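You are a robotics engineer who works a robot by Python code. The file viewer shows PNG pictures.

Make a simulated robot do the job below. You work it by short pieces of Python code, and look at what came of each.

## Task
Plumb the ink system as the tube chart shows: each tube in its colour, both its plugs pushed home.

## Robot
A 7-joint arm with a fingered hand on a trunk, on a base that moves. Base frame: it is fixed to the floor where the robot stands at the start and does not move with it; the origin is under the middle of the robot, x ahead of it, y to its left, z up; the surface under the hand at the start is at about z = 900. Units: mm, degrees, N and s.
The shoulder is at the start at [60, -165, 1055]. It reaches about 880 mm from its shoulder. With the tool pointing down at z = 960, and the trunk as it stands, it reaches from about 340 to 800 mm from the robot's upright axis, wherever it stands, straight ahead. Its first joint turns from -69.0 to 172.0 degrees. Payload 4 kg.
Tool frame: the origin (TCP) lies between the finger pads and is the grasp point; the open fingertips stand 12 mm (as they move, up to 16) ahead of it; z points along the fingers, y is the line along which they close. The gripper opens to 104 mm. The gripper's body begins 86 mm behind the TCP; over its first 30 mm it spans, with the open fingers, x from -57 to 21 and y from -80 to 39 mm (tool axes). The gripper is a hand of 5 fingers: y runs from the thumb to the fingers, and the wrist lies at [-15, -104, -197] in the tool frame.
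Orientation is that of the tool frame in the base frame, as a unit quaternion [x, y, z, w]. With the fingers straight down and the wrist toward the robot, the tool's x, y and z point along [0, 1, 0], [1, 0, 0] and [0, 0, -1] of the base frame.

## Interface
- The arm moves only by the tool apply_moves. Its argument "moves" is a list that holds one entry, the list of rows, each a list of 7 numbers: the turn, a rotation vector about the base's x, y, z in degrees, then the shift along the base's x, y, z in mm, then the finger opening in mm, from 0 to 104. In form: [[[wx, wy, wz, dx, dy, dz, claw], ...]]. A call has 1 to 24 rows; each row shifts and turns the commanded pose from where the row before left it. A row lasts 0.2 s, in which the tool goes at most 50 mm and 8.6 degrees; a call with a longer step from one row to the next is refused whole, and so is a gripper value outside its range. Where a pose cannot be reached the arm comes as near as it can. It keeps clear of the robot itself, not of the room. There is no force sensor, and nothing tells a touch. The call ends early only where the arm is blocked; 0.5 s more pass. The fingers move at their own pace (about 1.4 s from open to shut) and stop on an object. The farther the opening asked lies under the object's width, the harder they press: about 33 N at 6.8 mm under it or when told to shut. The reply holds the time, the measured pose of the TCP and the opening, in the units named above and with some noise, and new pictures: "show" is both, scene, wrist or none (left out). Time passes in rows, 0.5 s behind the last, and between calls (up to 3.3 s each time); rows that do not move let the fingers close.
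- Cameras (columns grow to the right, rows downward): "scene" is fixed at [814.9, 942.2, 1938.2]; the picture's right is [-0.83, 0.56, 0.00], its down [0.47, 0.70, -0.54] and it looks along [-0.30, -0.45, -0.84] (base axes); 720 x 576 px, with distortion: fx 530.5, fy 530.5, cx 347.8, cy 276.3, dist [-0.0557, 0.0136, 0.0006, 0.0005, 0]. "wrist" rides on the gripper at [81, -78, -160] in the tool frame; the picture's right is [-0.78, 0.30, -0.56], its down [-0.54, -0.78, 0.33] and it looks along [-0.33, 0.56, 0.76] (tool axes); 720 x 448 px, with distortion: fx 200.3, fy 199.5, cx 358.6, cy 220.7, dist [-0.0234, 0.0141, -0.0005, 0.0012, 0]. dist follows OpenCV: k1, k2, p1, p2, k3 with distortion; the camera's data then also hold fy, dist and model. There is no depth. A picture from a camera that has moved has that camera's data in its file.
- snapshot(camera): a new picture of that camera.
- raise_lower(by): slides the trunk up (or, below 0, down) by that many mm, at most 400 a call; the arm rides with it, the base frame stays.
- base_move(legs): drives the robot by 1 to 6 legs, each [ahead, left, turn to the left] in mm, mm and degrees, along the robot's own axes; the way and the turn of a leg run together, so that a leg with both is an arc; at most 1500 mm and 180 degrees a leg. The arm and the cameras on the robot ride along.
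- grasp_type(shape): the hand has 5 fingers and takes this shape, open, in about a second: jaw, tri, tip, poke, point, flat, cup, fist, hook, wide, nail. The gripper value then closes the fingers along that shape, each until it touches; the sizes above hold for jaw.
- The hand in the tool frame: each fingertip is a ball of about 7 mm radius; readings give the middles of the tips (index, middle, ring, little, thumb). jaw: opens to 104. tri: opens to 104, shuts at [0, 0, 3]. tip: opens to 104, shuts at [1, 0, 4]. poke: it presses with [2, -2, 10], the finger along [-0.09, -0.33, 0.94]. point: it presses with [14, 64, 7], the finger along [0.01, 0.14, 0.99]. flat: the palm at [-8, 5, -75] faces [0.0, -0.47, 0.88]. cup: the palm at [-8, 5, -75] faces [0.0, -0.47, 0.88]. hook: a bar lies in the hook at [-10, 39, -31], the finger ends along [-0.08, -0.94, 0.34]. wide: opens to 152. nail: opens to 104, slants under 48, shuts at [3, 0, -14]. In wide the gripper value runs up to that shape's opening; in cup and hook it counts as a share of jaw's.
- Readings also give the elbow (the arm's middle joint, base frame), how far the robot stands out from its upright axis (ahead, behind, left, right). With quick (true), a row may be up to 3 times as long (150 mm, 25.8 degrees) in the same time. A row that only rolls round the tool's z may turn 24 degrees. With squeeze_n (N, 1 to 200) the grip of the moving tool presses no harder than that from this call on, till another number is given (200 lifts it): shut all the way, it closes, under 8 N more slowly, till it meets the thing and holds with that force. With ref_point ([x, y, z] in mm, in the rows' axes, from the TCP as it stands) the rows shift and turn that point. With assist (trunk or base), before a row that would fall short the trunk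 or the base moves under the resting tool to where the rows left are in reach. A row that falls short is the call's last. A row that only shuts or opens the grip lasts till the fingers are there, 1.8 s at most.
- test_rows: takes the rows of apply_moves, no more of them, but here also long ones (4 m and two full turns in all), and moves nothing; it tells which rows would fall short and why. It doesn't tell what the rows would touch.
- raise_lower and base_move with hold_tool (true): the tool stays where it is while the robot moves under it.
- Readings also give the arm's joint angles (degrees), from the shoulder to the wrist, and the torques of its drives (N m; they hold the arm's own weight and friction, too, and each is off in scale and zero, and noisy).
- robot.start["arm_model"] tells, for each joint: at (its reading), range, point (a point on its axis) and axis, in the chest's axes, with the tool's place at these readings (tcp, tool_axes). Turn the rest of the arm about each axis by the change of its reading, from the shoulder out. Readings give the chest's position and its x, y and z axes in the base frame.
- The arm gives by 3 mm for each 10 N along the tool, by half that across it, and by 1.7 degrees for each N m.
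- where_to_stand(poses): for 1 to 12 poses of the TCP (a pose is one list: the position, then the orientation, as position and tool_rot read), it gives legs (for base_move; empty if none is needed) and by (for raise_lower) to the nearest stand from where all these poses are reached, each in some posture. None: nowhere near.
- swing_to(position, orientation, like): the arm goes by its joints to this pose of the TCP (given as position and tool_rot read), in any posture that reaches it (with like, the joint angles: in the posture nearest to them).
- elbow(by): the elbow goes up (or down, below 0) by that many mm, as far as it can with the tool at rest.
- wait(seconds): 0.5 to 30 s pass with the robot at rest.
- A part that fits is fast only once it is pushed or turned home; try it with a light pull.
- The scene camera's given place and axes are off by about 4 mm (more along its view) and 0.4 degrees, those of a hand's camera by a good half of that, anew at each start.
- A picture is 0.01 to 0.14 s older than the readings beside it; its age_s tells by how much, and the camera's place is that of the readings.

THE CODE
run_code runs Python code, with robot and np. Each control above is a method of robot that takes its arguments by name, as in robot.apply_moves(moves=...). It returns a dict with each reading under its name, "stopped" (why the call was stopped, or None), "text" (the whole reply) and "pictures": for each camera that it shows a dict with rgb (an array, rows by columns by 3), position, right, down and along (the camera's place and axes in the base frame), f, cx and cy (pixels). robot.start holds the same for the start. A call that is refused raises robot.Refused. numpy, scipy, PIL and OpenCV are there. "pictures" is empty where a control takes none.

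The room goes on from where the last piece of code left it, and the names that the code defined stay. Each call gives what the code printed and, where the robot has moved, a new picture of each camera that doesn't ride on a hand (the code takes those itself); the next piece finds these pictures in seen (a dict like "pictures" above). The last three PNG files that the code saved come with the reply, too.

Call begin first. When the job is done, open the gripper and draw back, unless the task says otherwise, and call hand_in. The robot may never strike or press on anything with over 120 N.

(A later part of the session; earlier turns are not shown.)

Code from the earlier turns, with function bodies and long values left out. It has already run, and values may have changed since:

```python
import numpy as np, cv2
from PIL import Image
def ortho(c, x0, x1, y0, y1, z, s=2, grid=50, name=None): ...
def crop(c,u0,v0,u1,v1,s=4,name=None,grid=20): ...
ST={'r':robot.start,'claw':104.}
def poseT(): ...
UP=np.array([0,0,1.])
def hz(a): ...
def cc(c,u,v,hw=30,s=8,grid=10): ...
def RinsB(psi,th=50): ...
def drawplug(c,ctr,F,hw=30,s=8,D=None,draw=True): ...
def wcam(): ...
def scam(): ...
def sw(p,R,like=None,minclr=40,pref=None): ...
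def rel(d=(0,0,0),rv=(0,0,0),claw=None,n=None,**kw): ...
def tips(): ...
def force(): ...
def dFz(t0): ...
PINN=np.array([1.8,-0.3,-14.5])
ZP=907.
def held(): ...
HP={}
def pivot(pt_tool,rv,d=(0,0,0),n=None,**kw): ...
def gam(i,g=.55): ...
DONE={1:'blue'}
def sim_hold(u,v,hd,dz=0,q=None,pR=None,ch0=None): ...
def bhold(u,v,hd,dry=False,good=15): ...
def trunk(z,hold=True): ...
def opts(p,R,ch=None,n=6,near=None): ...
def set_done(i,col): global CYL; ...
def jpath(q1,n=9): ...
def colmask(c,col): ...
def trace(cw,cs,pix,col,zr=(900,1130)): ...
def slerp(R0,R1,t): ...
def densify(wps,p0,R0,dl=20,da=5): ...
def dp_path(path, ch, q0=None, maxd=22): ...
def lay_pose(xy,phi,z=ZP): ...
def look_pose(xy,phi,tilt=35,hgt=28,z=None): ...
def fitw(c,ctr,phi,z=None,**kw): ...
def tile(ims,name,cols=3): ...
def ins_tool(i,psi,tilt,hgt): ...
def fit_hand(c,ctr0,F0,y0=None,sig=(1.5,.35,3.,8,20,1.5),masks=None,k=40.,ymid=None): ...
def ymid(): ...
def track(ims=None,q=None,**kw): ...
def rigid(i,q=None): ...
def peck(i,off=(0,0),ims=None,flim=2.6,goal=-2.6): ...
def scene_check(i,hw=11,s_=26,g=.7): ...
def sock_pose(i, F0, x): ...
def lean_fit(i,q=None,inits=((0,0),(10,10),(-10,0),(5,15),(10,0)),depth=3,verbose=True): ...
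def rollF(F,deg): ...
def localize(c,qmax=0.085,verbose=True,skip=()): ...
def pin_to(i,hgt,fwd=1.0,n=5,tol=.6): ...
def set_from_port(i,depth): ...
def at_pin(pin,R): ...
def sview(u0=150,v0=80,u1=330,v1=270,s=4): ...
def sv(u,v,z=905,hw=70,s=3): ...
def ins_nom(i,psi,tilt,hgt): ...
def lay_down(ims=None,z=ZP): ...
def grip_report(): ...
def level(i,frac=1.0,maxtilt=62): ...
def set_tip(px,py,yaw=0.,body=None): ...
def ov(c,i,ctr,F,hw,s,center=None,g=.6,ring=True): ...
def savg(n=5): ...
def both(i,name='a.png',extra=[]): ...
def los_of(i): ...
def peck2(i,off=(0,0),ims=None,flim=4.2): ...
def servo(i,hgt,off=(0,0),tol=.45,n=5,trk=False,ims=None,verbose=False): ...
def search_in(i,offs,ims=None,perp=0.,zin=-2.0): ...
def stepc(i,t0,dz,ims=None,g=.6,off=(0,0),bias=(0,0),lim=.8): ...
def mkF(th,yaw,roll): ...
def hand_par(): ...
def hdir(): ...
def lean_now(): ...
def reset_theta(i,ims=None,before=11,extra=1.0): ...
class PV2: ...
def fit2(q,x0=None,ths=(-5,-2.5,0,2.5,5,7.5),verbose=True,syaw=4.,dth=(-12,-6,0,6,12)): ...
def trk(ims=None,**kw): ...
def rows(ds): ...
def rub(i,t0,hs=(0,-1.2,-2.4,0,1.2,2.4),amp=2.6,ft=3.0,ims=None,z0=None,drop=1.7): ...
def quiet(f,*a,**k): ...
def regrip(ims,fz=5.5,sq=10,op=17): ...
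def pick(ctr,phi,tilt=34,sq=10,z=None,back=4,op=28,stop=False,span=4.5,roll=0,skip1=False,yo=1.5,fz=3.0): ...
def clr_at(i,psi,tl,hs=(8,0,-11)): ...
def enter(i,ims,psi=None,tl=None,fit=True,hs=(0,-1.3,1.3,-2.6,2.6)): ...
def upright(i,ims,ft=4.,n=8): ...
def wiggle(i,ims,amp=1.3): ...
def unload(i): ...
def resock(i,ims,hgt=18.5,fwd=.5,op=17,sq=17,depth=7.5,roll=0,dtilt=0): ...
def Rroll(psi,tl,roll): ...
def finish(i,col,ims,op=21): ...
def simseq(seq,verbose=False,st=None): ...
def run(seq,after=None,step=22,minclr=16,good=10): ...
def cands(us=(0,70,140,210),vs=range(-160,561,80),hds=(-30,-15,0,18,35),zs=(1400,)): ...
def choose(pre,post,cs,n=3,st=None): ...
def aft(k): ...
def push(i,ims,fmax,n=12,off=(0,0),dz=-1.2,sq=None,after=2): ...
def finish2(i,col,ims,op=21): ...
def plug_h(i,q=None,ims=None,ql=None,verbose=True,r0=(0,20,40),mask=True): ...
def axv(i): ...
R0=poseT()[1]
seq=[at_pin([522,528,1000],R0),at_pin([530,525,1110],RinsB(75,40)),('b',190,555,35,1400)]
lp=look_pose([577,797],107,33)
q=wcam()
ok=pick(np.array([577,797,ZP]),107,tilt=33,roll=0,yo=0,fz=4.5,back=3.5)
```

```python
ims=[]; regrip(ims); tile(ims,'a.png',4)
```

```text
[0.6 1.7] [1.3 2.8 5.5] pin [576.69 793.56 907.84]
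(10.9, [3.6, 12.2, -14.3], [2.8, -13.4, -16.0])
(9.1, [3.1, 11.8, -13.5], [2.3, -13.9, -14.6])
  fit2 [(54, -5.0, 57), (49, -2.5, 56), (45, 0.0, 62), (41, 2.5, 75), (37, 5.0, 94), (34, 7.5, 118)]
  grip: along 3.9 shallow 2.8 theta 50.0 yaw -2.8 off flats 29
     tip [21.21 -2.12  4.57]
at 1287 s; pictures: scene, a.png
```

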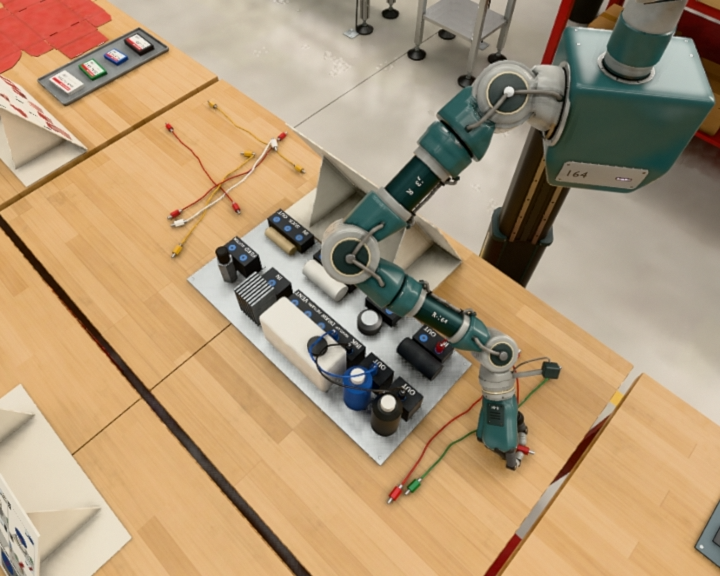

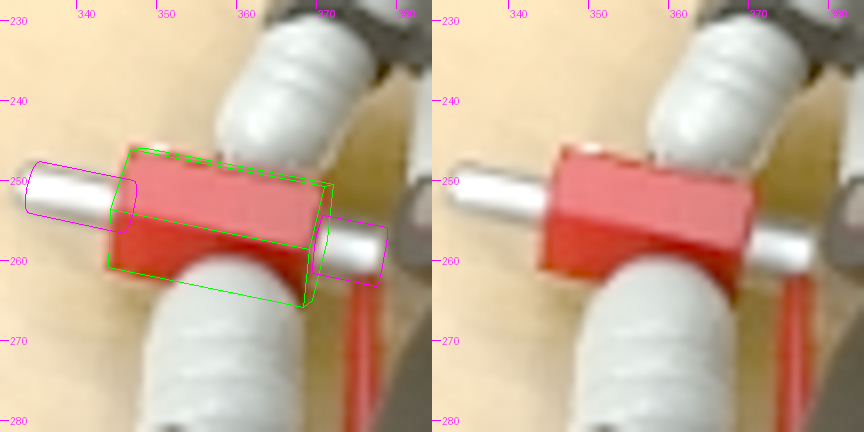

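```python
Ra=poseT()[1]
A=[at_pin([570,780,1000],Ra),at_pin([560,740,1080],RinsB(-70,-12))]
Bq=[at_pin([530,670,1160],RinsB(-60,0)),at_pin([510,600,1220],RinsB(-35,5)),at_pin([510,540,1230],RinsB(-10,10))]
C=[at_pin([570,450,1200],RinsB(10,15)),at_pin([630,380,1130],RinsB(17,25))]
D=[at_pin([648,352,1050],RinsB(17,38)),ins_tool(4,17,52,24),ins_tool(4,17,55,0)]
import time; t=time.time()
c1=choose(A,Bq+C,cands(us=(0,70,140),vs=(320,400,480,555),hds=(0,18,35)),n=5); print(time.time()-t)
c2=choose(A+[c1]+Bq+C,D,cands(us=(140,210),vs=(120,160,200),hds=(14,20,28)),n=5); print(time.time()-t)
print(simseq(A+[c1]+Bq+C+[c2]+D,verbose=True)[0])
for ps in (10,15,19,24): clr_at(4,ps,55,hs=(-11,))
```

```text
pre 12.7 [(12.8, (0, 400, 18, 1400)), (12.8, (0, 555, 0, 1400)), (12.8, (0, 320, 35, 1400)), (12.8, (0, 480, 18, 1400)), (12.8, (0, 400, 35, 1400))]
2.9014768600463867
pre 12.8 [(23.7, (140, 120, 28, 1400)), (23.7, (210, 120, 14, 1400)), (23.6, (210, 120, 20, 1400)), (23.6, (210, 160, 14, 1400)), (23.6, (210, 120, 28, 1400))]
3.9937655925750732
   [ 570.  780. 1000.] q[  54.   49. -101.  120.   -3.  -55.  131.] clr 92 fing 39 marg 24 j6 50 err 0.0 score 23.3
   [ 560.  740. 1080.] q[  69.   47. -101.  135.   22.  -84.  115.] clr 113 fing 119 marg 9 j6 64 err 0.1 score 12.4
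   ('b', 0, 400, 18, 1400) q[ 76.   7. -95.  71.  45. -57.  81.] clr 83 fing 0 marg 9 j6 57 err 0.0 score 12.4
   [ 530.  670. 1160.] q[ 87.  17. -95.  92.  52. -69.  72.] clr 100 fing 176 marg 33 j6 60 err 0.0 score 23.4
   [ 510.  600. 1220.] q[ 94.  33. -94. 106.  64. -61.  43.] clr 137 fing 219 marg 38 j6 61 err 0.0 score 23.5
   [ 510.  540. 1230.] q[ 95.  45. -94. 110.  81. -52.   4.] clr 100 fing 252 marg 34 j6 52 err 0.0 score 23.4
   [ 570.  450. 1200.] q[ 88.  56. -91.  99. 104. -51. -49.] clr 97 fing 212 marg 36 j6 49 err 0.0 score 23.4
   [ 630.  380. 1130.] q[ 76.  60. -87.  87. 114. -46. -84.] clr 86 fing 126 marg 47 j6 46 err 0.0 score 23.6
   ('b', 140, 120, 28, 1400) q[ 79.  41. -93. 105.  63. -41. -14.] clr 86 fing 0 marg 37 j6 36 err 0.0 score 23.5
   [ 648.  352. 1050.] q[ 65.  44. -93. 105.  30. -33.  -4.] clr 56 fing 48 marg 38 j6 33 err 0.0 score 23.2
   [ 662.  351. 1016.] q[ 50.  43. -84. 102.  -0. -31.   3.] clr 74 fing 12 marg 40 j6 31 err 0.0 score 23.4
   [660. 350. 991.] q[ 44.  41. -81.  99. -10. -29.   6.] clr 56 fing 7 marg 45 j6 29 err 0.0 score 23.3
12.78512425211967
   10 55 -11 fing [5, 5, 1, 19, 32, 11, 20, 25, 36, 34, 55, 42, 8, 24, 27, 42, 46] rest 39.0 chart 68.0 20
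   15 55 -11 fing [5, 5, 4, 20, 33, 13, 22, 26, 37, 34, 56, 45, 8, 24, 26, 40, 46] rest 39.0 chart 78.0 20
   19 55 -11 fing [5, 5, 7, 21, 34, 15, 22, 27, 38, 34, 57, 46, 6, 23, 26, 39, 45] rest 39.0 chart 86.0 20
   24 55 -11 fing [5, 5, 8, 23, 35, 18, 23, 29, 40, 34, 57, 49, 3, 19, 25, 38, 45] rest 39.0 chart 98.0 20
at 1287 s; pictures: none, as the robot has not moved
```

```python
seq=[A[0],('b',100,520,30,1400),A[1],('b',20,400,20,1400)]+Bq+C
print(simseq(seq)[0])
ims=[]
def aft(k):
    s=scam(); ims.append(crop(s,300,180,600,480,1.5)); print(k,ST['r']['opening'],end='; ')
    return held()
ok=run(seq,after=aft); q=wcam(); ims.append(cc(q,360,255,110,2)); tile(ims,'a.png',4)
```

```text
23.644621641696286
Traceback (most recent call last):
  File "code240", line 7, in <module>
    ok=run(seq,after=aft); q=wcam(); ims.append(cc(q,360,255,110,2)); tile(ims,'a.png',4)
  File "code203", line 24, in run
    if after and after(k) is False: print('after stop',k); stat(); return False
                 ~~~~~^^^
  File "code240", line 5, in aft
    s=scam(); ims.append(crop(s,300,180,600,480,1.5)); print(k,ST['r']['opening'],end='; ')
                         ~~~~^^^^^^^^^^^^^^^^^^^^^^^
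  File "code2", line 49, in crop
    im=Image.fromarray(c['rgb'][v0:v1,u0:u1]).resize(((u1-u0)*s,(v1-v0)*s),Image.BICUBIC)
TypeError: 'float' object cannot be interpreted as an integer
at 1288 s; pictures: scene
```

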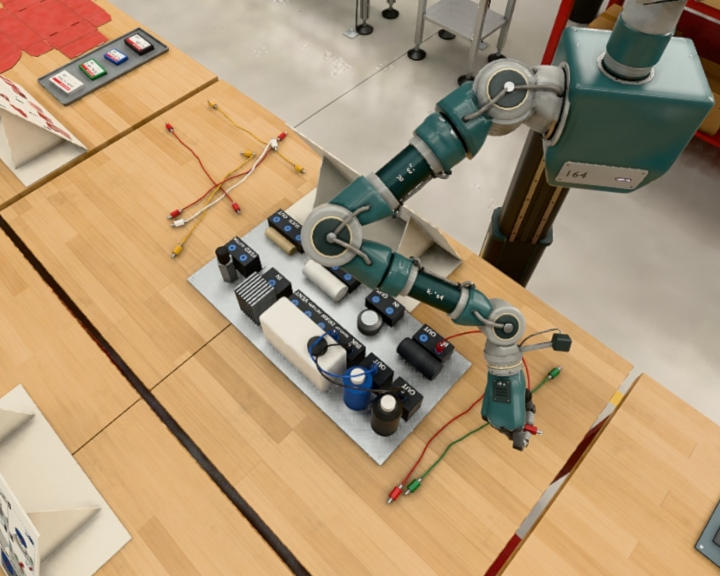

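```python
ims=[]
def aft(k):
    s=scam(); ims.append(crop(s,320,200,580,460,2)); print(k,ST['r']['opening'],end='; ')
    return held()
ok=run(seq[1:-2],after=aft); q=wcam(); ims.append(cc(q,360,255,130,2)); tile(ims,'a.png',4)
```

```text
0 9.1; 1 9.0; 2 9.0; 3 8.5; 4 8.9; 5 8.9; t 1305.8 tcp [ 513.6   538.45 1217.3 ] q [ 103.   47. -103.  116.   79.  -48.   11.] elb [ 436.  125. 1452.] open 8.9 clr [100. 260.] chest [  22.  399. 1402.]
at 1306 s; pictures: scene, a.png
```

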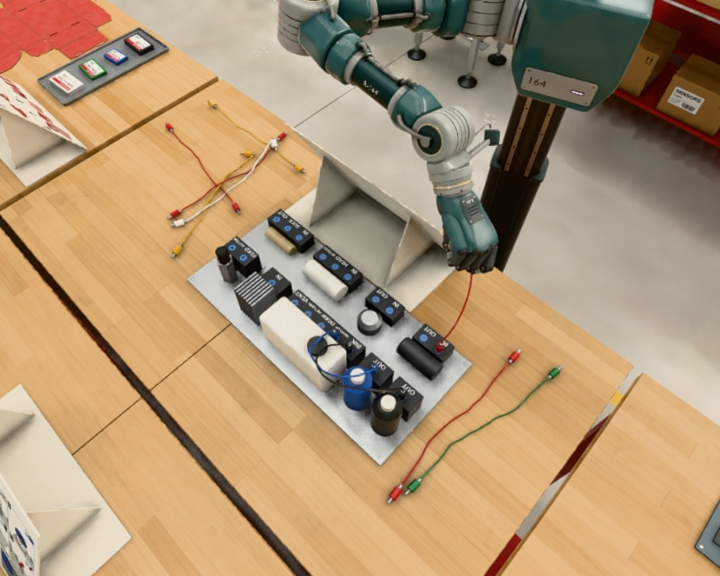

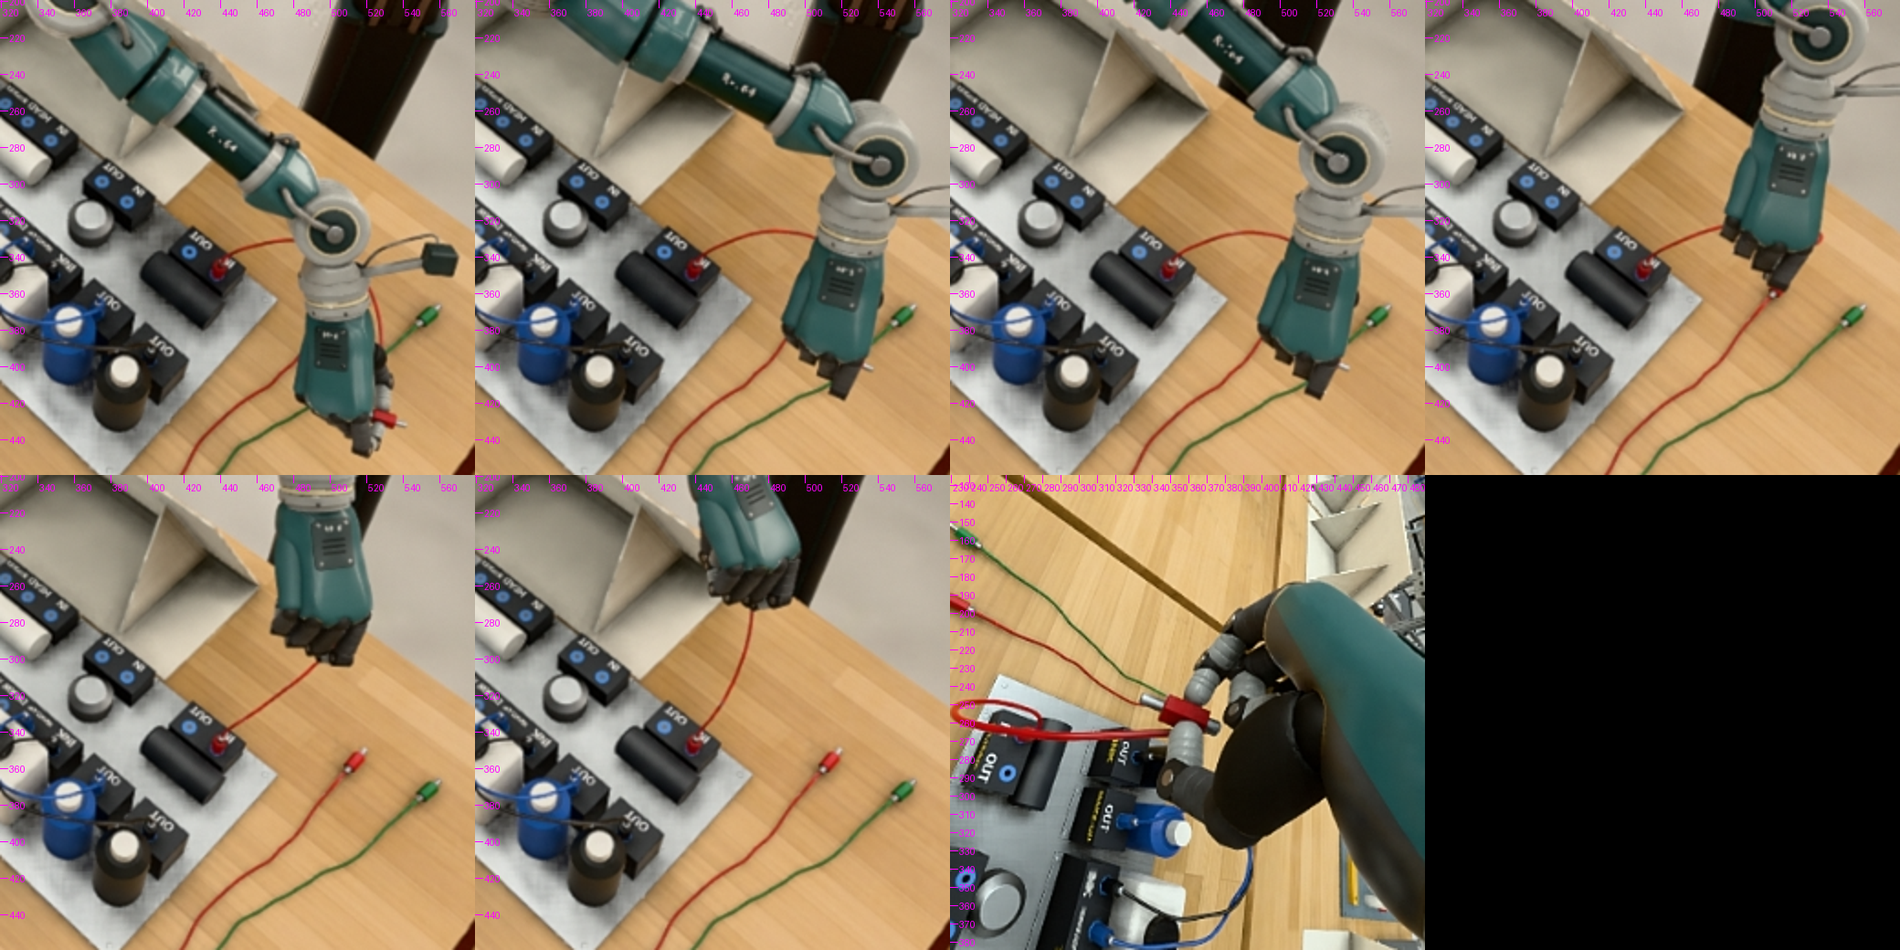

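```python
W=[at_pin([560,560,1290],RinsB(-10,10)),at_pin([660,570,1290],RinsB(-5,12)),at_pin([740,540,1260],RinsB(0,15))]
c1=choose([],W,cands(us=(20,100,170,210),vs=(320,400,480),hds=(0,10,20,35)),n=5)
print(simseq([c1]+W,verbose=True)[0])
ims=[]
ok=run([c1]+W,after=aft); q=wcam(); ims.append(cc(q,340,270,130,2)); tile(ims,'a.png',3)
```

```text
pre 99 [(23.7, (20, 400, 10, 1400)), (23.7, (100, 320, 10, 1400)), (23.7, (20, 320, 20, 1400)), (23.7, (100, 320, 0, 1400)), (23.7, (20, 400, 20, 1400))]
   ('b', 20, 400, 10, 1400) q[ 101.   34. -101.  109.   83.  -46.    6.] clr 100 fing 0 marg 30 j6 46 err 0.1 score 23.3
   [ 560.  560. 1290.] q[104.  29. -96.  95.  96. -52.  -6.] clr 126 fing 274 marg 40 j6 48 err 0.0 score 23.5
   [ 660.  570. 1290.] q[ 98.  20. -92.  67. 106. -57. -34.] clr 196 fing 259 marg 43 j6 52 err 0.0 score 23.5
   [ 740.  540. 1260.] q[ 92.  12. -87.  41. 112. -62. -62.] clr 186 fing 227 marg 35 j6 58 err 0.1 score 23.4
23.725658220999403
0 8.9; 1 8.9; 2 8.8; 3 7.1; t 1313.5 tcp [ 744.1   540.39 1247.7 ] q [ 93.  16. -87.  47. 110. -61. -58.] elb [ 451.  238. 1418.] open 7.1 clr [186. 228.] chest [  30.  401. 1396.]
at 1314 s; pictures: scene, a.png
```

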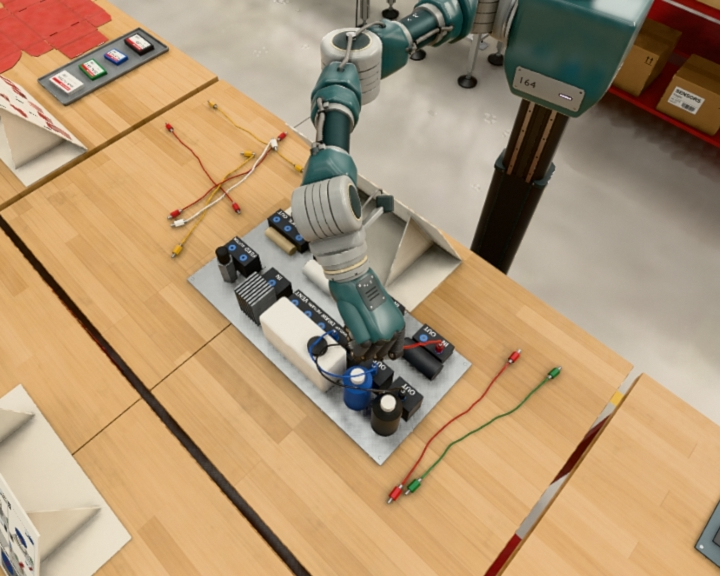

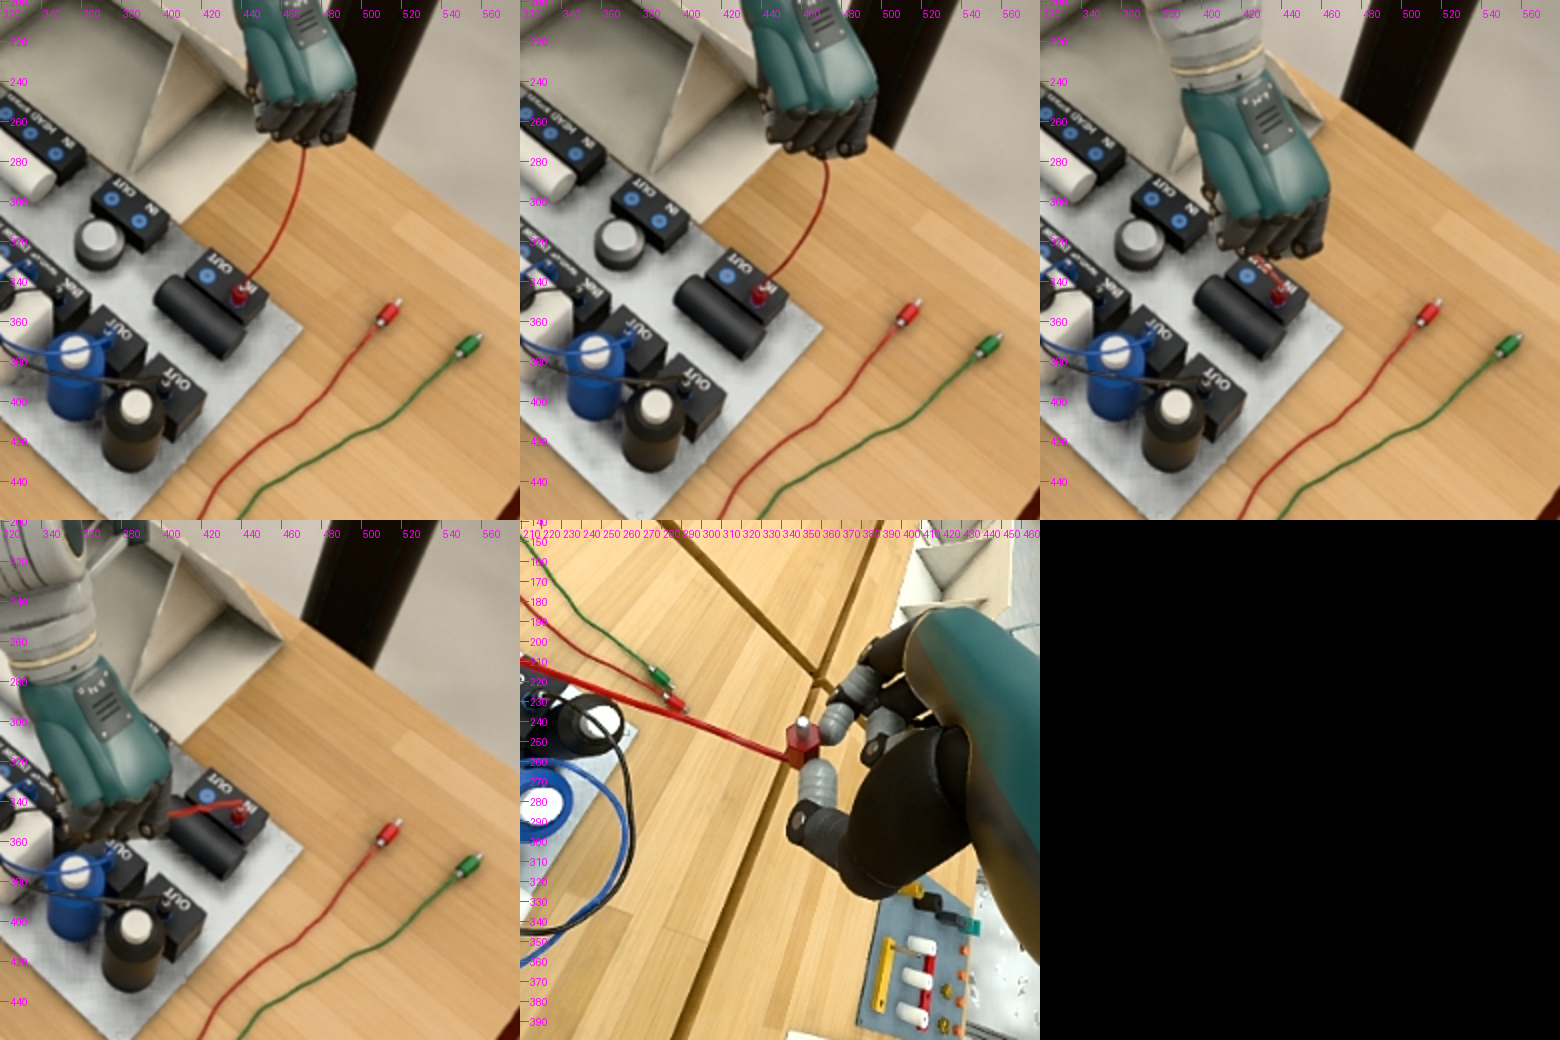

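```python
ok=run([at_pin([715,520,1200],RinsB(10,12)),at_pin([715,470,1180],RinsB(25,10))],after=lambda k:held())
q=wcam(); Image.fromarray(q['rgb']).resize((1440,896)).save('w.png')
ortho(q,560,800,180,600,1003,2.5,50,'a.png')
```

```text
t 1317.2 tcp [ 719.17  472.54 1166.3 ] q [ 85.  16. -82.  35. 119. -80. -93.] elb [ 451.  233. 1370.] open 7.1 clr [140. 148.] chest [  28.  402. 1396.]
at 1317 s; pictures: scene, w.png, a.png
```

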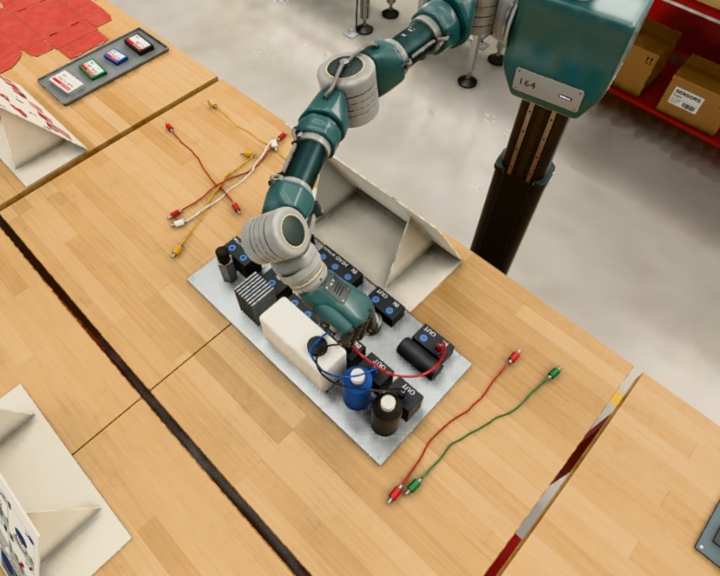

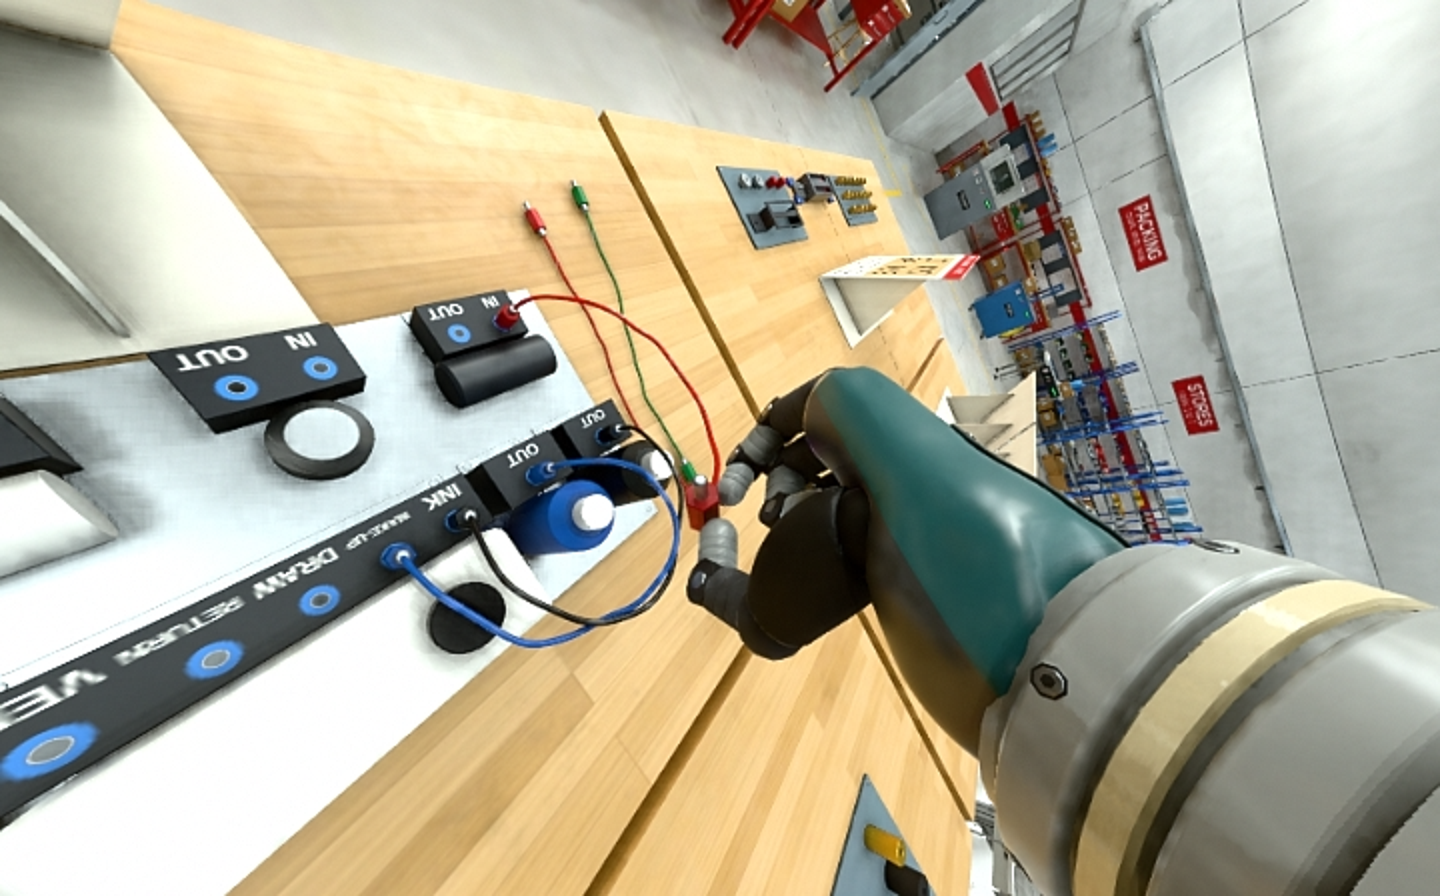

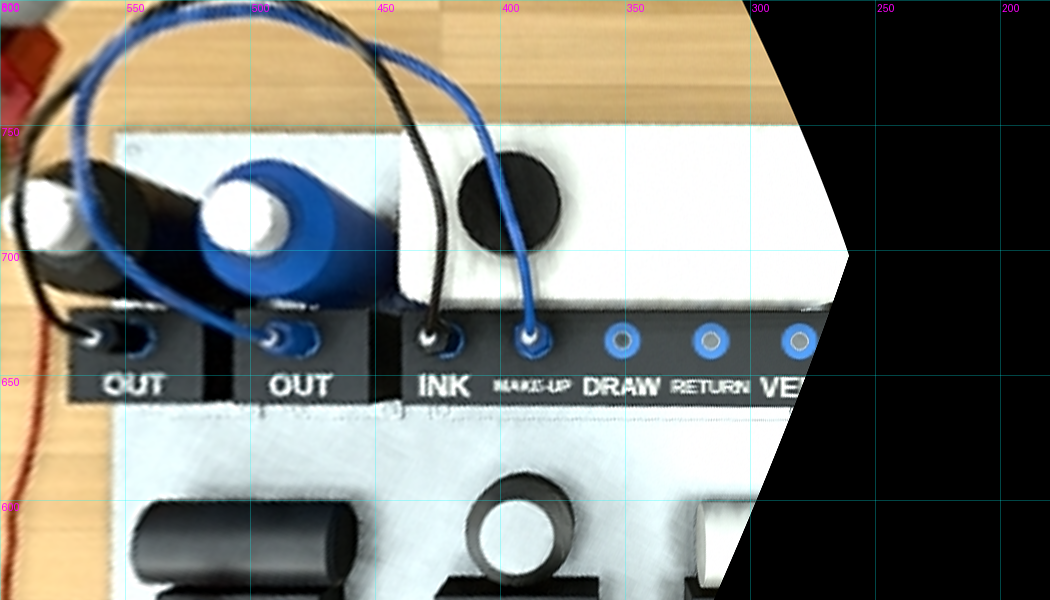

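```python
ZT=ZP+103; print(ZP,ZT)
W1=[at_pin([712,400,1160],RinsB(30,10)),at_pin([712,330,1100],RinsB(30,10)),at_pin([712,325,1035],RinsB(30,10)),at_pin([712,325,1012],RinsB(30,10))]
W2=[at_pin([712,325,1030],RinsB(30,-12)),at_pin([712,325,1030],RinsB(30,-33)),at_pin([712,325,1010],RinsB(30,-33)),at_pin([712,325,1060],RinsB(30,-33)),at_pin([690,335,1070],RinsB(22,10))]
c1=choose([],W1+W2,cands(us=(100,160,210),vs=(160,240,320,400,480),hds=(-15,0,15,35),zs=(1400,)),n=6)
print(simseq([c1]+W1+W2,verbose=True)[0])
```

```text
907.0 1010.0
pre 99 [(23.7, (210, 240, 35, 1400)), (23.7, (210, 160, 35, 1400)), (23.7, (210, 320, 35, 1400)), (23.6, (210, 400, 35, 1400)), (23.6, (210, 480, 35, 1400)), (23.6, (160, 320, 35, 1400))]
   ('b', 210, 240, 35, 1400) q[ 84.  52. -88.  99. 102. -52. -43.] clr 139 fing 0 marg 28 j6 52 err 0.2 score 23.2
   [ 712.  400. 1160.] q[ 80.  63. -87. 105. 107. -53. -55.] clr 169 fing 136 marg 39 j6 53 err 0.0 score 23.5
   [ 712.  330. 1100.] q[ 72.  72. -89. 107. 110. -48. -67.] clr 167 fing 83 marg 37 j6 48 err 0.0 score 23.5
   [ 712.  325. 1035.] q[ 66.  69. -92. 102. 110. -41. -74.] clr 103 fing 24 marg 40 j6 41 err 0.0 score 23.5
   [ 712.  325. 1012.] q[ 63.  68. -93.  99. 111. -39. -76.] clr 80 fing 1 marg 45 j6 39 err 0.0 score 23.5
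   [ 712.  325. 1030.] q[ 68.  59. -92.  85. 123. -62. -72.] clr 85 fing 7 marg 41 j6 47 err 0.0 score 23.5
   [ 712.  325. 1030.] q[ 68.  48. -94.  65. 132. -83. -69.] clr 76 fing 14 marg 32 j6 69 err 0.0 score 23.4
   [ 712.  325. 1010.] q[ 66.  46. -94.  62. 132. -82. -71.] clr 57 fing -0 marg 32 j6 82 err 0.0 score 23.2
   [ 712.  325. 1060.] q[ 71.  50. -94.  69. 132. -84. -66.] clr 105 fing 43 marg 31 j6 84 err 0.0 score 23.4
   [ 690.  335. 1070.] q[ 72.  73. -95. 112.  98. -37. -52.] clr 112 fing 48 marg 32 j6 37 err 0.0 score 23.4
23.66059421007819
at 1317 s; pictures: none, as the robot has not moved
```

```python
ok=run([('b',205,240,35,1400)]+W1[:2]+[at_pin([712,325,1045],RinsB(30,8))],after=lambda k:held())
q=wcam(); Image.fromarray(q['rgb']).resize((1440,896)).save('w.png'); rigid(4,q); p,R=HP['p'],HP['R']; print(p+R@PINN)
tile([cc(q,355,255,40,8),sv(712,325,1030,40,8)],'a.png',2)
```

```text
t 1330.9 tcp [ 715.87  327.82 1031.9 ] q [ 66.  70. -90. 102. 110. -45. -72.] elb [ 630.  -39. 1348.] open 6.7 clr [115.  36.] chest [ 209.  242. 1403.]
[ 711.44  324.87 1046.53]
at 1331 s; pictures: scene, w.png, a.png
```

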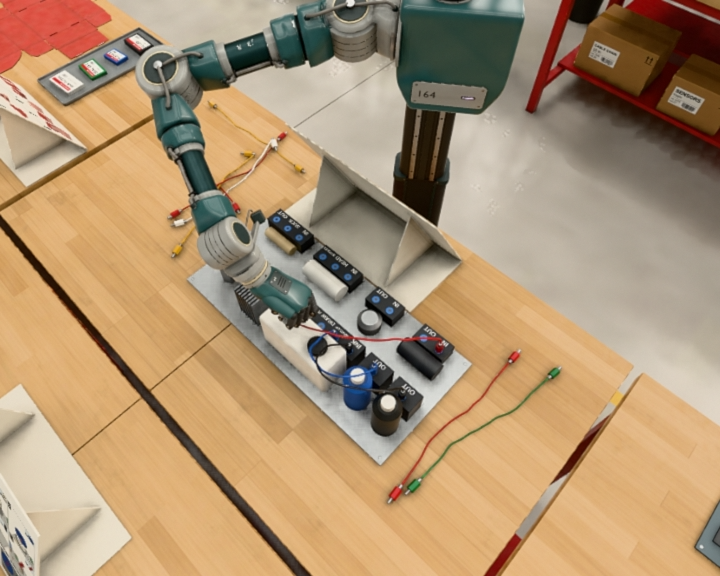

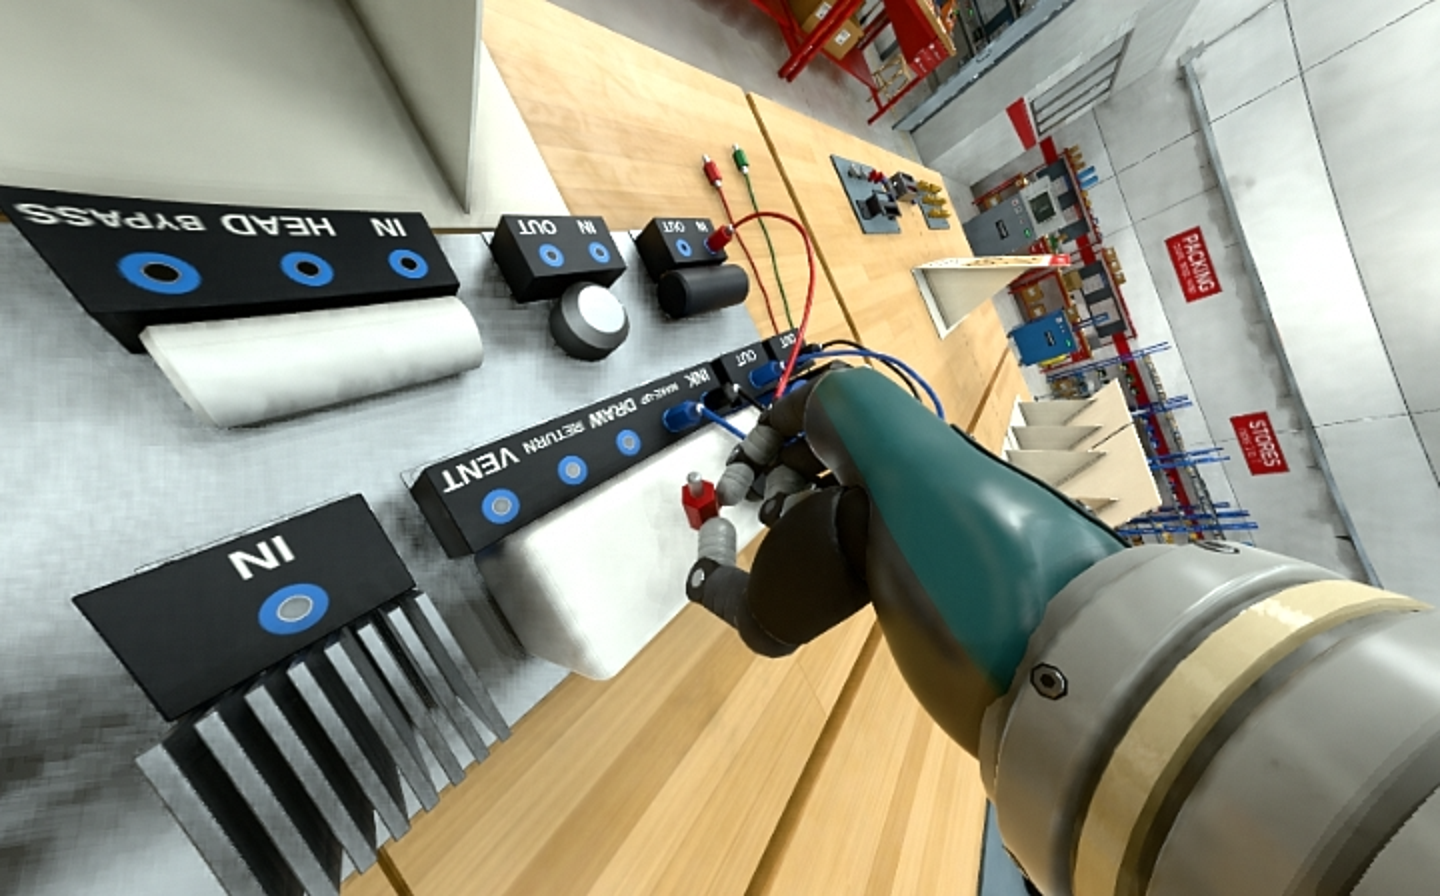

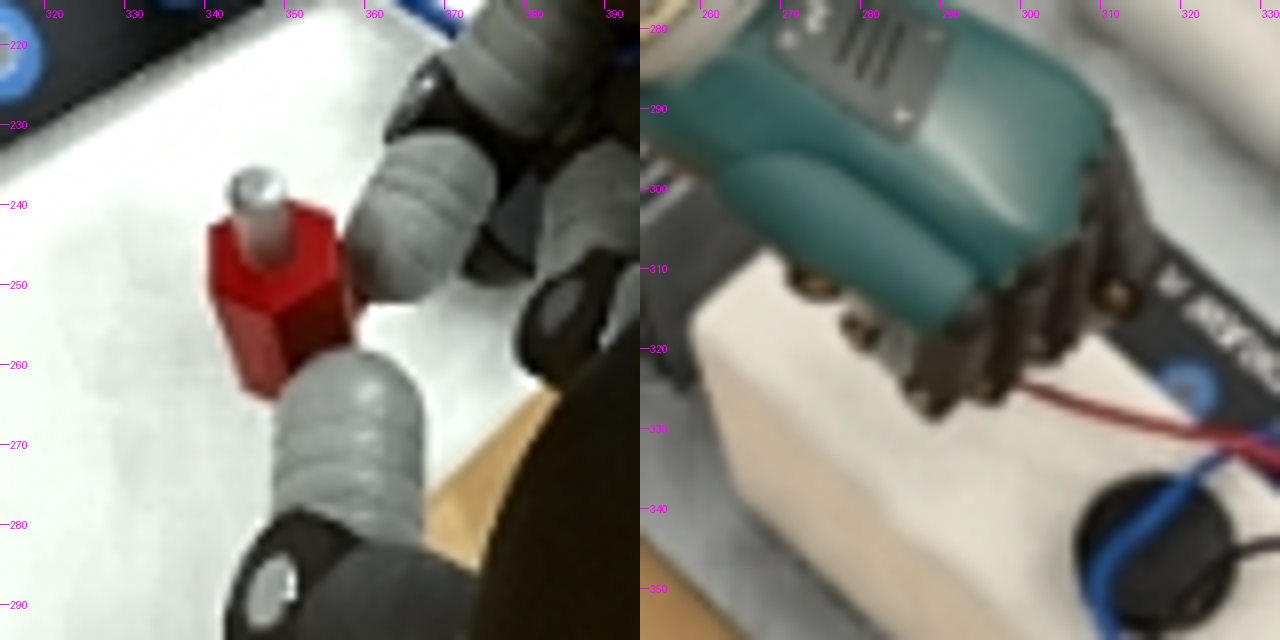

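```python
ims=[]
rel([0,0,-8]); h=hz(30); pivot(PINN,-np.cross(UP,h)*24,n=10); rigid(4); p,R=HP['p'],HP['R']; print(p+R@PINN,R[:,2],tips()); t0=force()[0]
ims.append(cc(HP['ql'],355,255,30,6))
for k in range(18):
    rel([0,0,-1.8]); f=dFz(t0); q=wcam(); rigid(4,q); z=(HP['p']+HP['R']@PINN)[2]; print(round(z,1),round(f,1),ST['r']['opening'])
    if z<1026: ims.append(cc(q,355,255,30,6))
    if f>2.5 or z<1013 or ST['r']['opening']<4: break
tile(ims,'a.png',5)
```

```text
[ 711.67  324.5  1037.33] [ 0.46  0.27 -0.85] (6.7, [2.9, 10.8, -12.9], [2.8, -11.9, -14.2])
1034.4 0.2 6.7
1032.9 0.7 6.7
1032.0 0.2 6.7
1029.2 0.6 7.0
1028.4 0.3 7.0
1026.8 0.8 6.5
1025.4 1.9 6.4
1025.3 4.5 6.0
at 1339 s; pictures: scene, a.png
```

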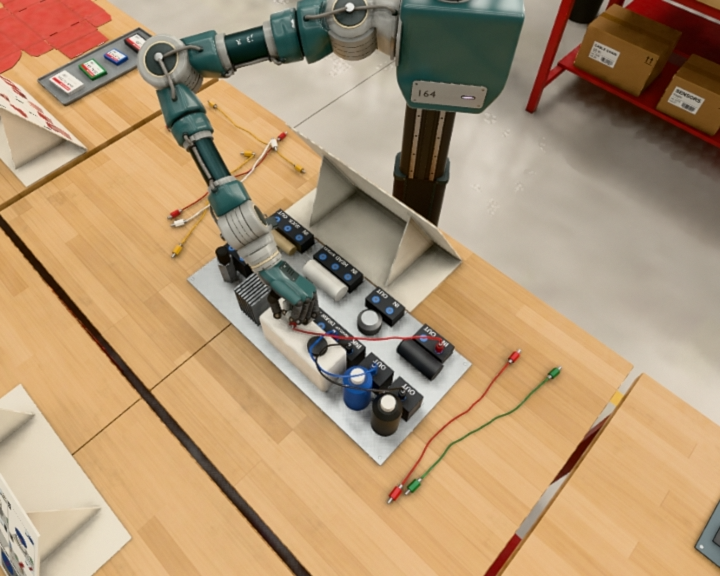

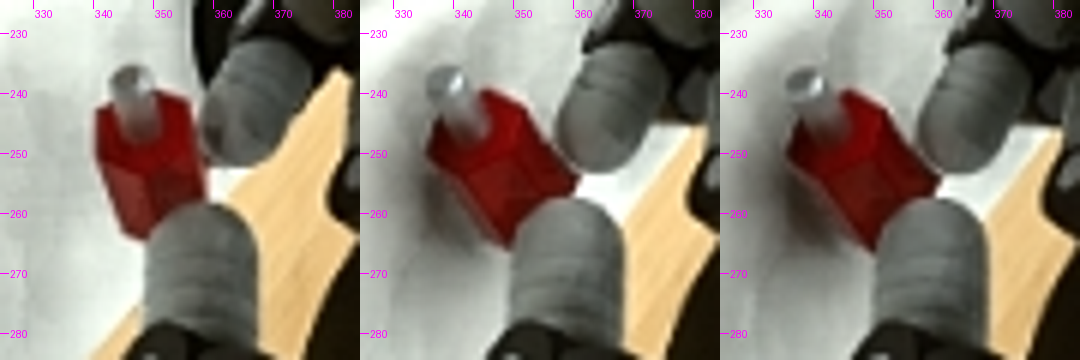

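```python
ims=[]
rel([0,0,1.5]); rel(claw=16,n=2); rel(claw=28,n=1); rel([0,0,18],claw=40); q1=localize(wcam(),verbose=False,skip=tuple(DONE)); ims.append(cc(q1,345,255,40,6))
ok=run([at_pin([712,325,1048],RinsB(30,0)),look_pose([708,323],210,33,z=ZT)])
q2=localize(wcam(),verbose=False,skip=tuple(DONE)); ims.append(cc(q2,360,255,40,6))
for z in (1008,1010,1012,1014,1016):
    c2,F2,x2,r2=fitw(q2,np.array([708,323,z]),210,z,span=9,dphi=(-20,-10,0,10,20)); c1_,F1,x1,r1=fitw(q1,c2,x2[2],z,span=6,dphi=(0,))
    print(z,x2.round(1),round(r2,1),x1.round(1),round(r1,1))
ims.append(drawplug(q2,c2,F2,40,6)); tile(ims,'a.png',3)
```

```text
t 1347.4 tcp [ 713.86  310.15 1023.8 ] q [ 68.  51. -93.  66. 132. -84. -70.] elb [ 666.   65. 1311.] open 40.4 clr [85. 26.] chest [ 210.  244. 1400.]
1008 [709.5 323.4 205.5  10.3] 11.2 [712.6 326.6 206.6   4.3] 12.4
1010 [710.1 322.8 204.7   3.2] 11.0 [711.2 324.2 206.9   4.4] 12.0
1012 [710.8 322.  205.2   9.2] 11.2 [709.7 321.8 207.1   2.3] 11.6
1014 [711.5 321.3 204.8   3.2] 11.2 [708.2 319.3 207.8   1.6] 11.6
1016 [712.5 320.1 201.5   3.7] 12.1 [706.6 316.7 208.5   2.6] 12.1
at 1347 s; pictures: scene, a.png
```

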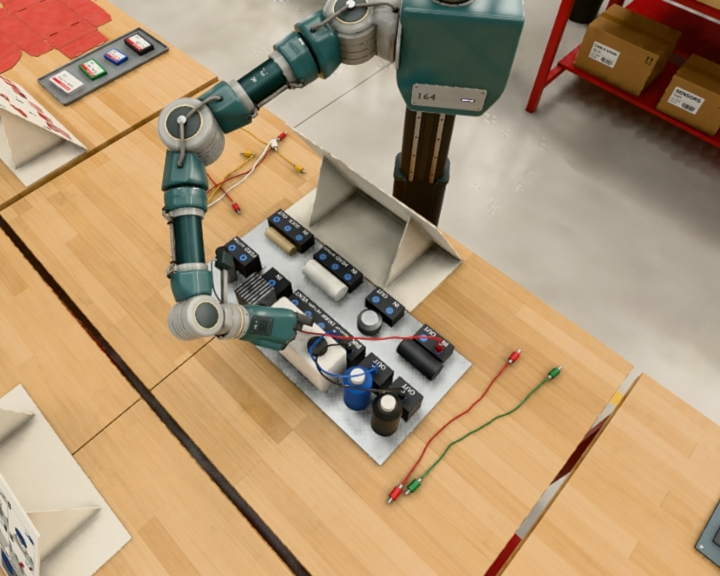

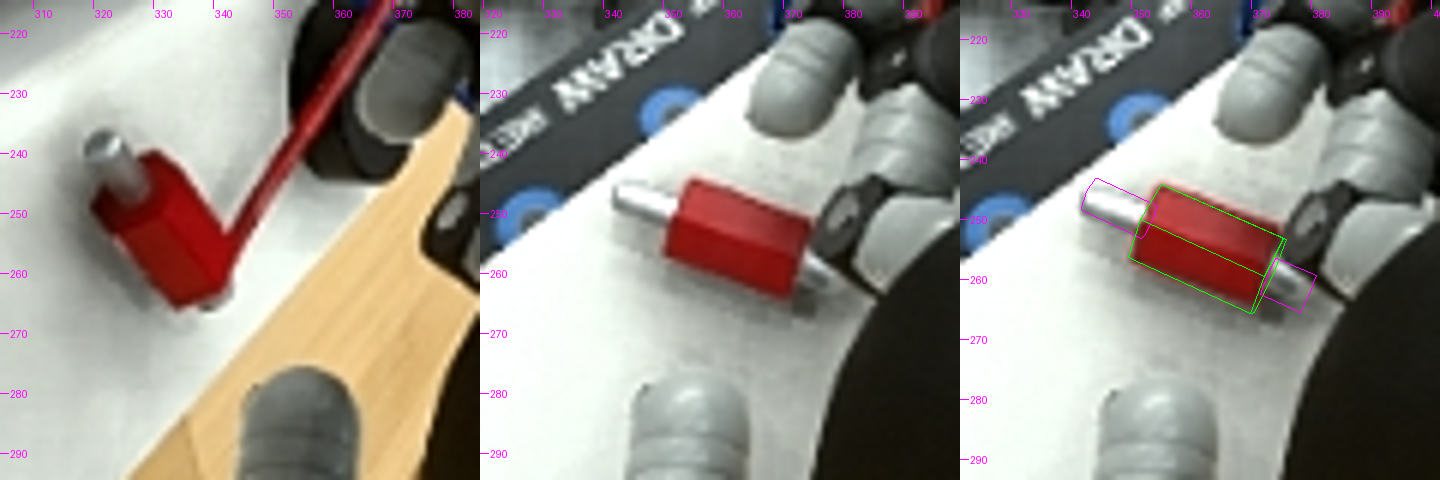

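```python
qr=wcam(); print(qr['position']-q2['position']); ZT=1011+(qr['position']-q2['position'])[2]
ok=pick(np.array([710.5,322.5,ZT]),205,tilt=33,roll=0,yo=0,fz=4.5,back=3.5,z=ZT); print(ok)
```

```text
[ 0.11  1.03 -0.6 ]
fit1 [710.15 324.   204.74   2.9 ] 10.9
fit2 [710.36 323.31 205.91   2.06] 9.6
touch [0.3 0.1 0.9 2.5 5.2] pin [ 714.94  324.36 1012.48]
fit3 [709.48 321.85 207.09   2.14] 11.6 in tool [ 5.97 -0.26 -9.47]
(11.4, [3.2, 11.9, -14.6], [2.7, -14.3, -15.8])
(10.0, [2.4, 11.5, -12.5], [2.4, -13.9, -14.9])
  fit2 [(71, -5.0, 110), (68, -2.5, 96), (62, 0.0, 86), (59, 2.5, 79), (54, 5.0, 81), (50, 7.5, 92)]
  grip: along 2.7 shallow 3.5 theta 58.4 yaw 2.9 off flats -30
     tip [22.41 -0.1   1.74]
True
at 1357 s; pictures: scene, pk.png
```

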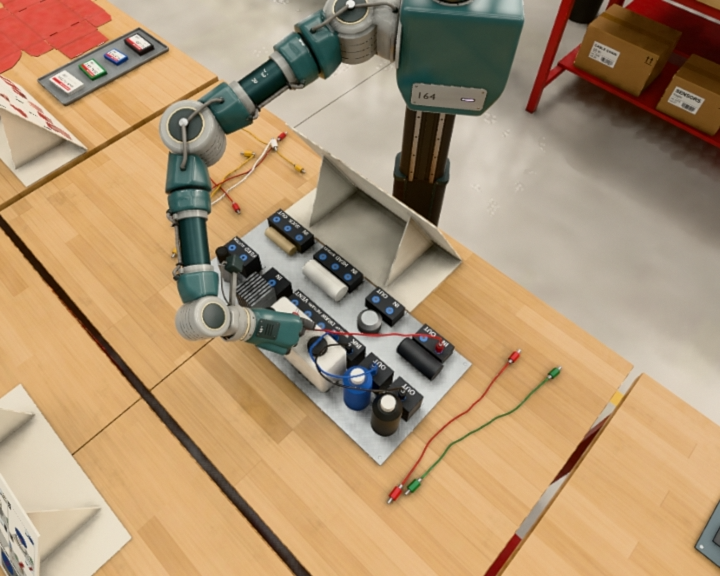

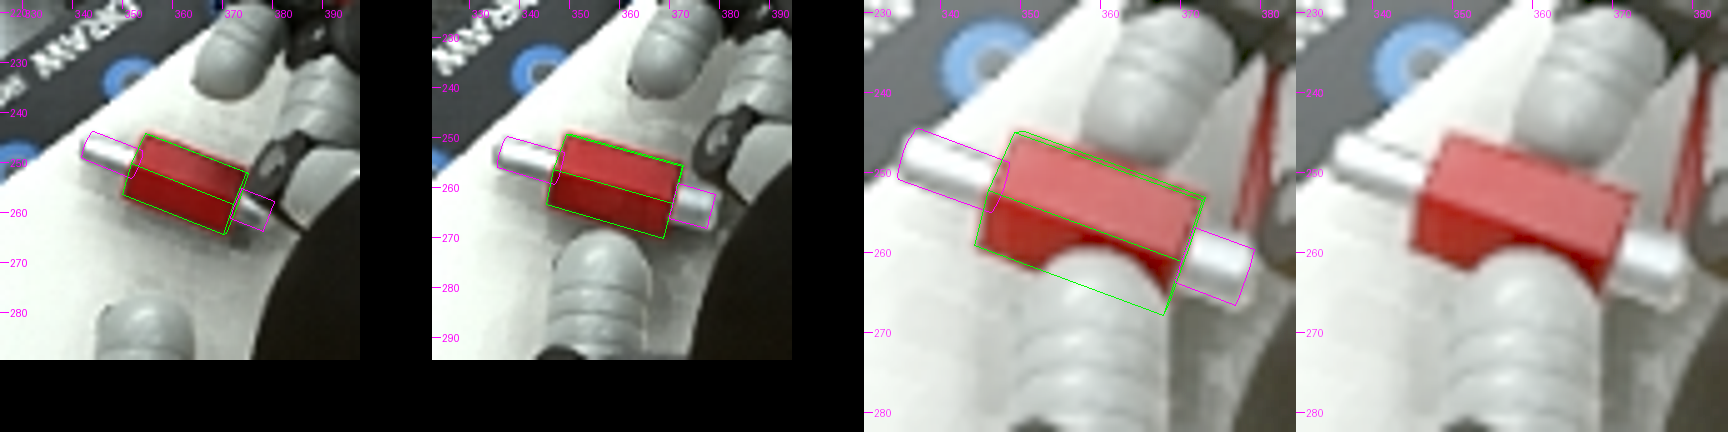

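```python
Ra=poseT()[1]
P1=[at_pin([708,326,1060],Ra),at_pin([690,335,1075],RinsB(22,5))]
P2=[at_pin([660,345,1055],RinsB(19,36)),ins_tool(4,19,54,26)]
c1=choose(P1,P2+[ins_tool(4,19,57,0),ins_tool(4,19,57,-11)],cands(us=(150,205),vs=(120,160,200,240),hds=(14,25,35)),n=4)
print(simseq(P1+[c1]+P2+[ins_tool(4,19,57,-11)],verbose=True)[0])
ims=[]
ok=run(P1+[c1]+P2,after=lambda k:held())
q=trk(ims); print(rigid(4,q),lean_now()); ims.append(sv(640,380,1020,60,4)); tile(ims,'a.png',3); Image.fromarray(q['rgb']).resize((1440,896)).save('w.png')
```

```text
pre 23.9 [(20.0, (205, 120, 14, 1400)), (20.0, (150, 120, 25, 1400)), (19.9, (150, 120, 35, 1400)), (19.9, (205, 120, 25, 1400))]
   [ 708.  326. 1060.] q[ 70.  53. -93.  70. 133. -81. -64.] clr 104 fing 42 marg 31 j6 81 err 0.0 score 23.4
   [ 690.  335. 1075.] q[ 72.  72. -94. 108. 106. -43. -56.] clr 113 fing 49 marg 34 j6 43 err 0.0 score 23.4
   ('b', 205, 120, 14, 1400) q[ 76.  23. -94.  82. 103. -48. -50.] clr 141 fing 0 marg 36 j6 43 err 0.0 score 23.4
   [ 660.  345. 1055.] q[ 70.  28. -99. 106.  34. -35.  -6.] clr 80 fing 47 marg 38 j6 31 err 0.1 score 23.3
   [ 664.  349. 1017.] q[ 52.  28. -92. 104.  -3. -34.  -1.] clr 78 fing 11 marg 38 j6 34 err 0.0 score 23.5
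   [663. 349. 980.] q[ 44.  27. -89.  98. -14. -30.   1.] clr 40 fing 3 marg 46 j6 30 err 0.0 score 19.5
19.95706897845981
t 1369.9 tcp [ 675.56  353.7  1007.9 ] q [ 50.  28. -90. 104.  -1. -35.  -4.] elb [ 567. -106. 1198.] open 8.3 clr [77. 11.] chest [ 208.  119. 1397.]
  fit2 [(79, -5.0, 85), (75, -2.5, 78), (72, 0.0, 74), (65, 2.5, 78), (61, 5.0, 81), (55, 7.5, 82)]
  grip: along 1.8 shallow 5.8 theta 72.0 yaw 0.1 off flats -19
     tip [24.05 -1.01 -1.3 ]
[-4.69 -2.23 24.59] 18.124962768587583
at 1370 s; pictures: scene, a.png, w.png
```

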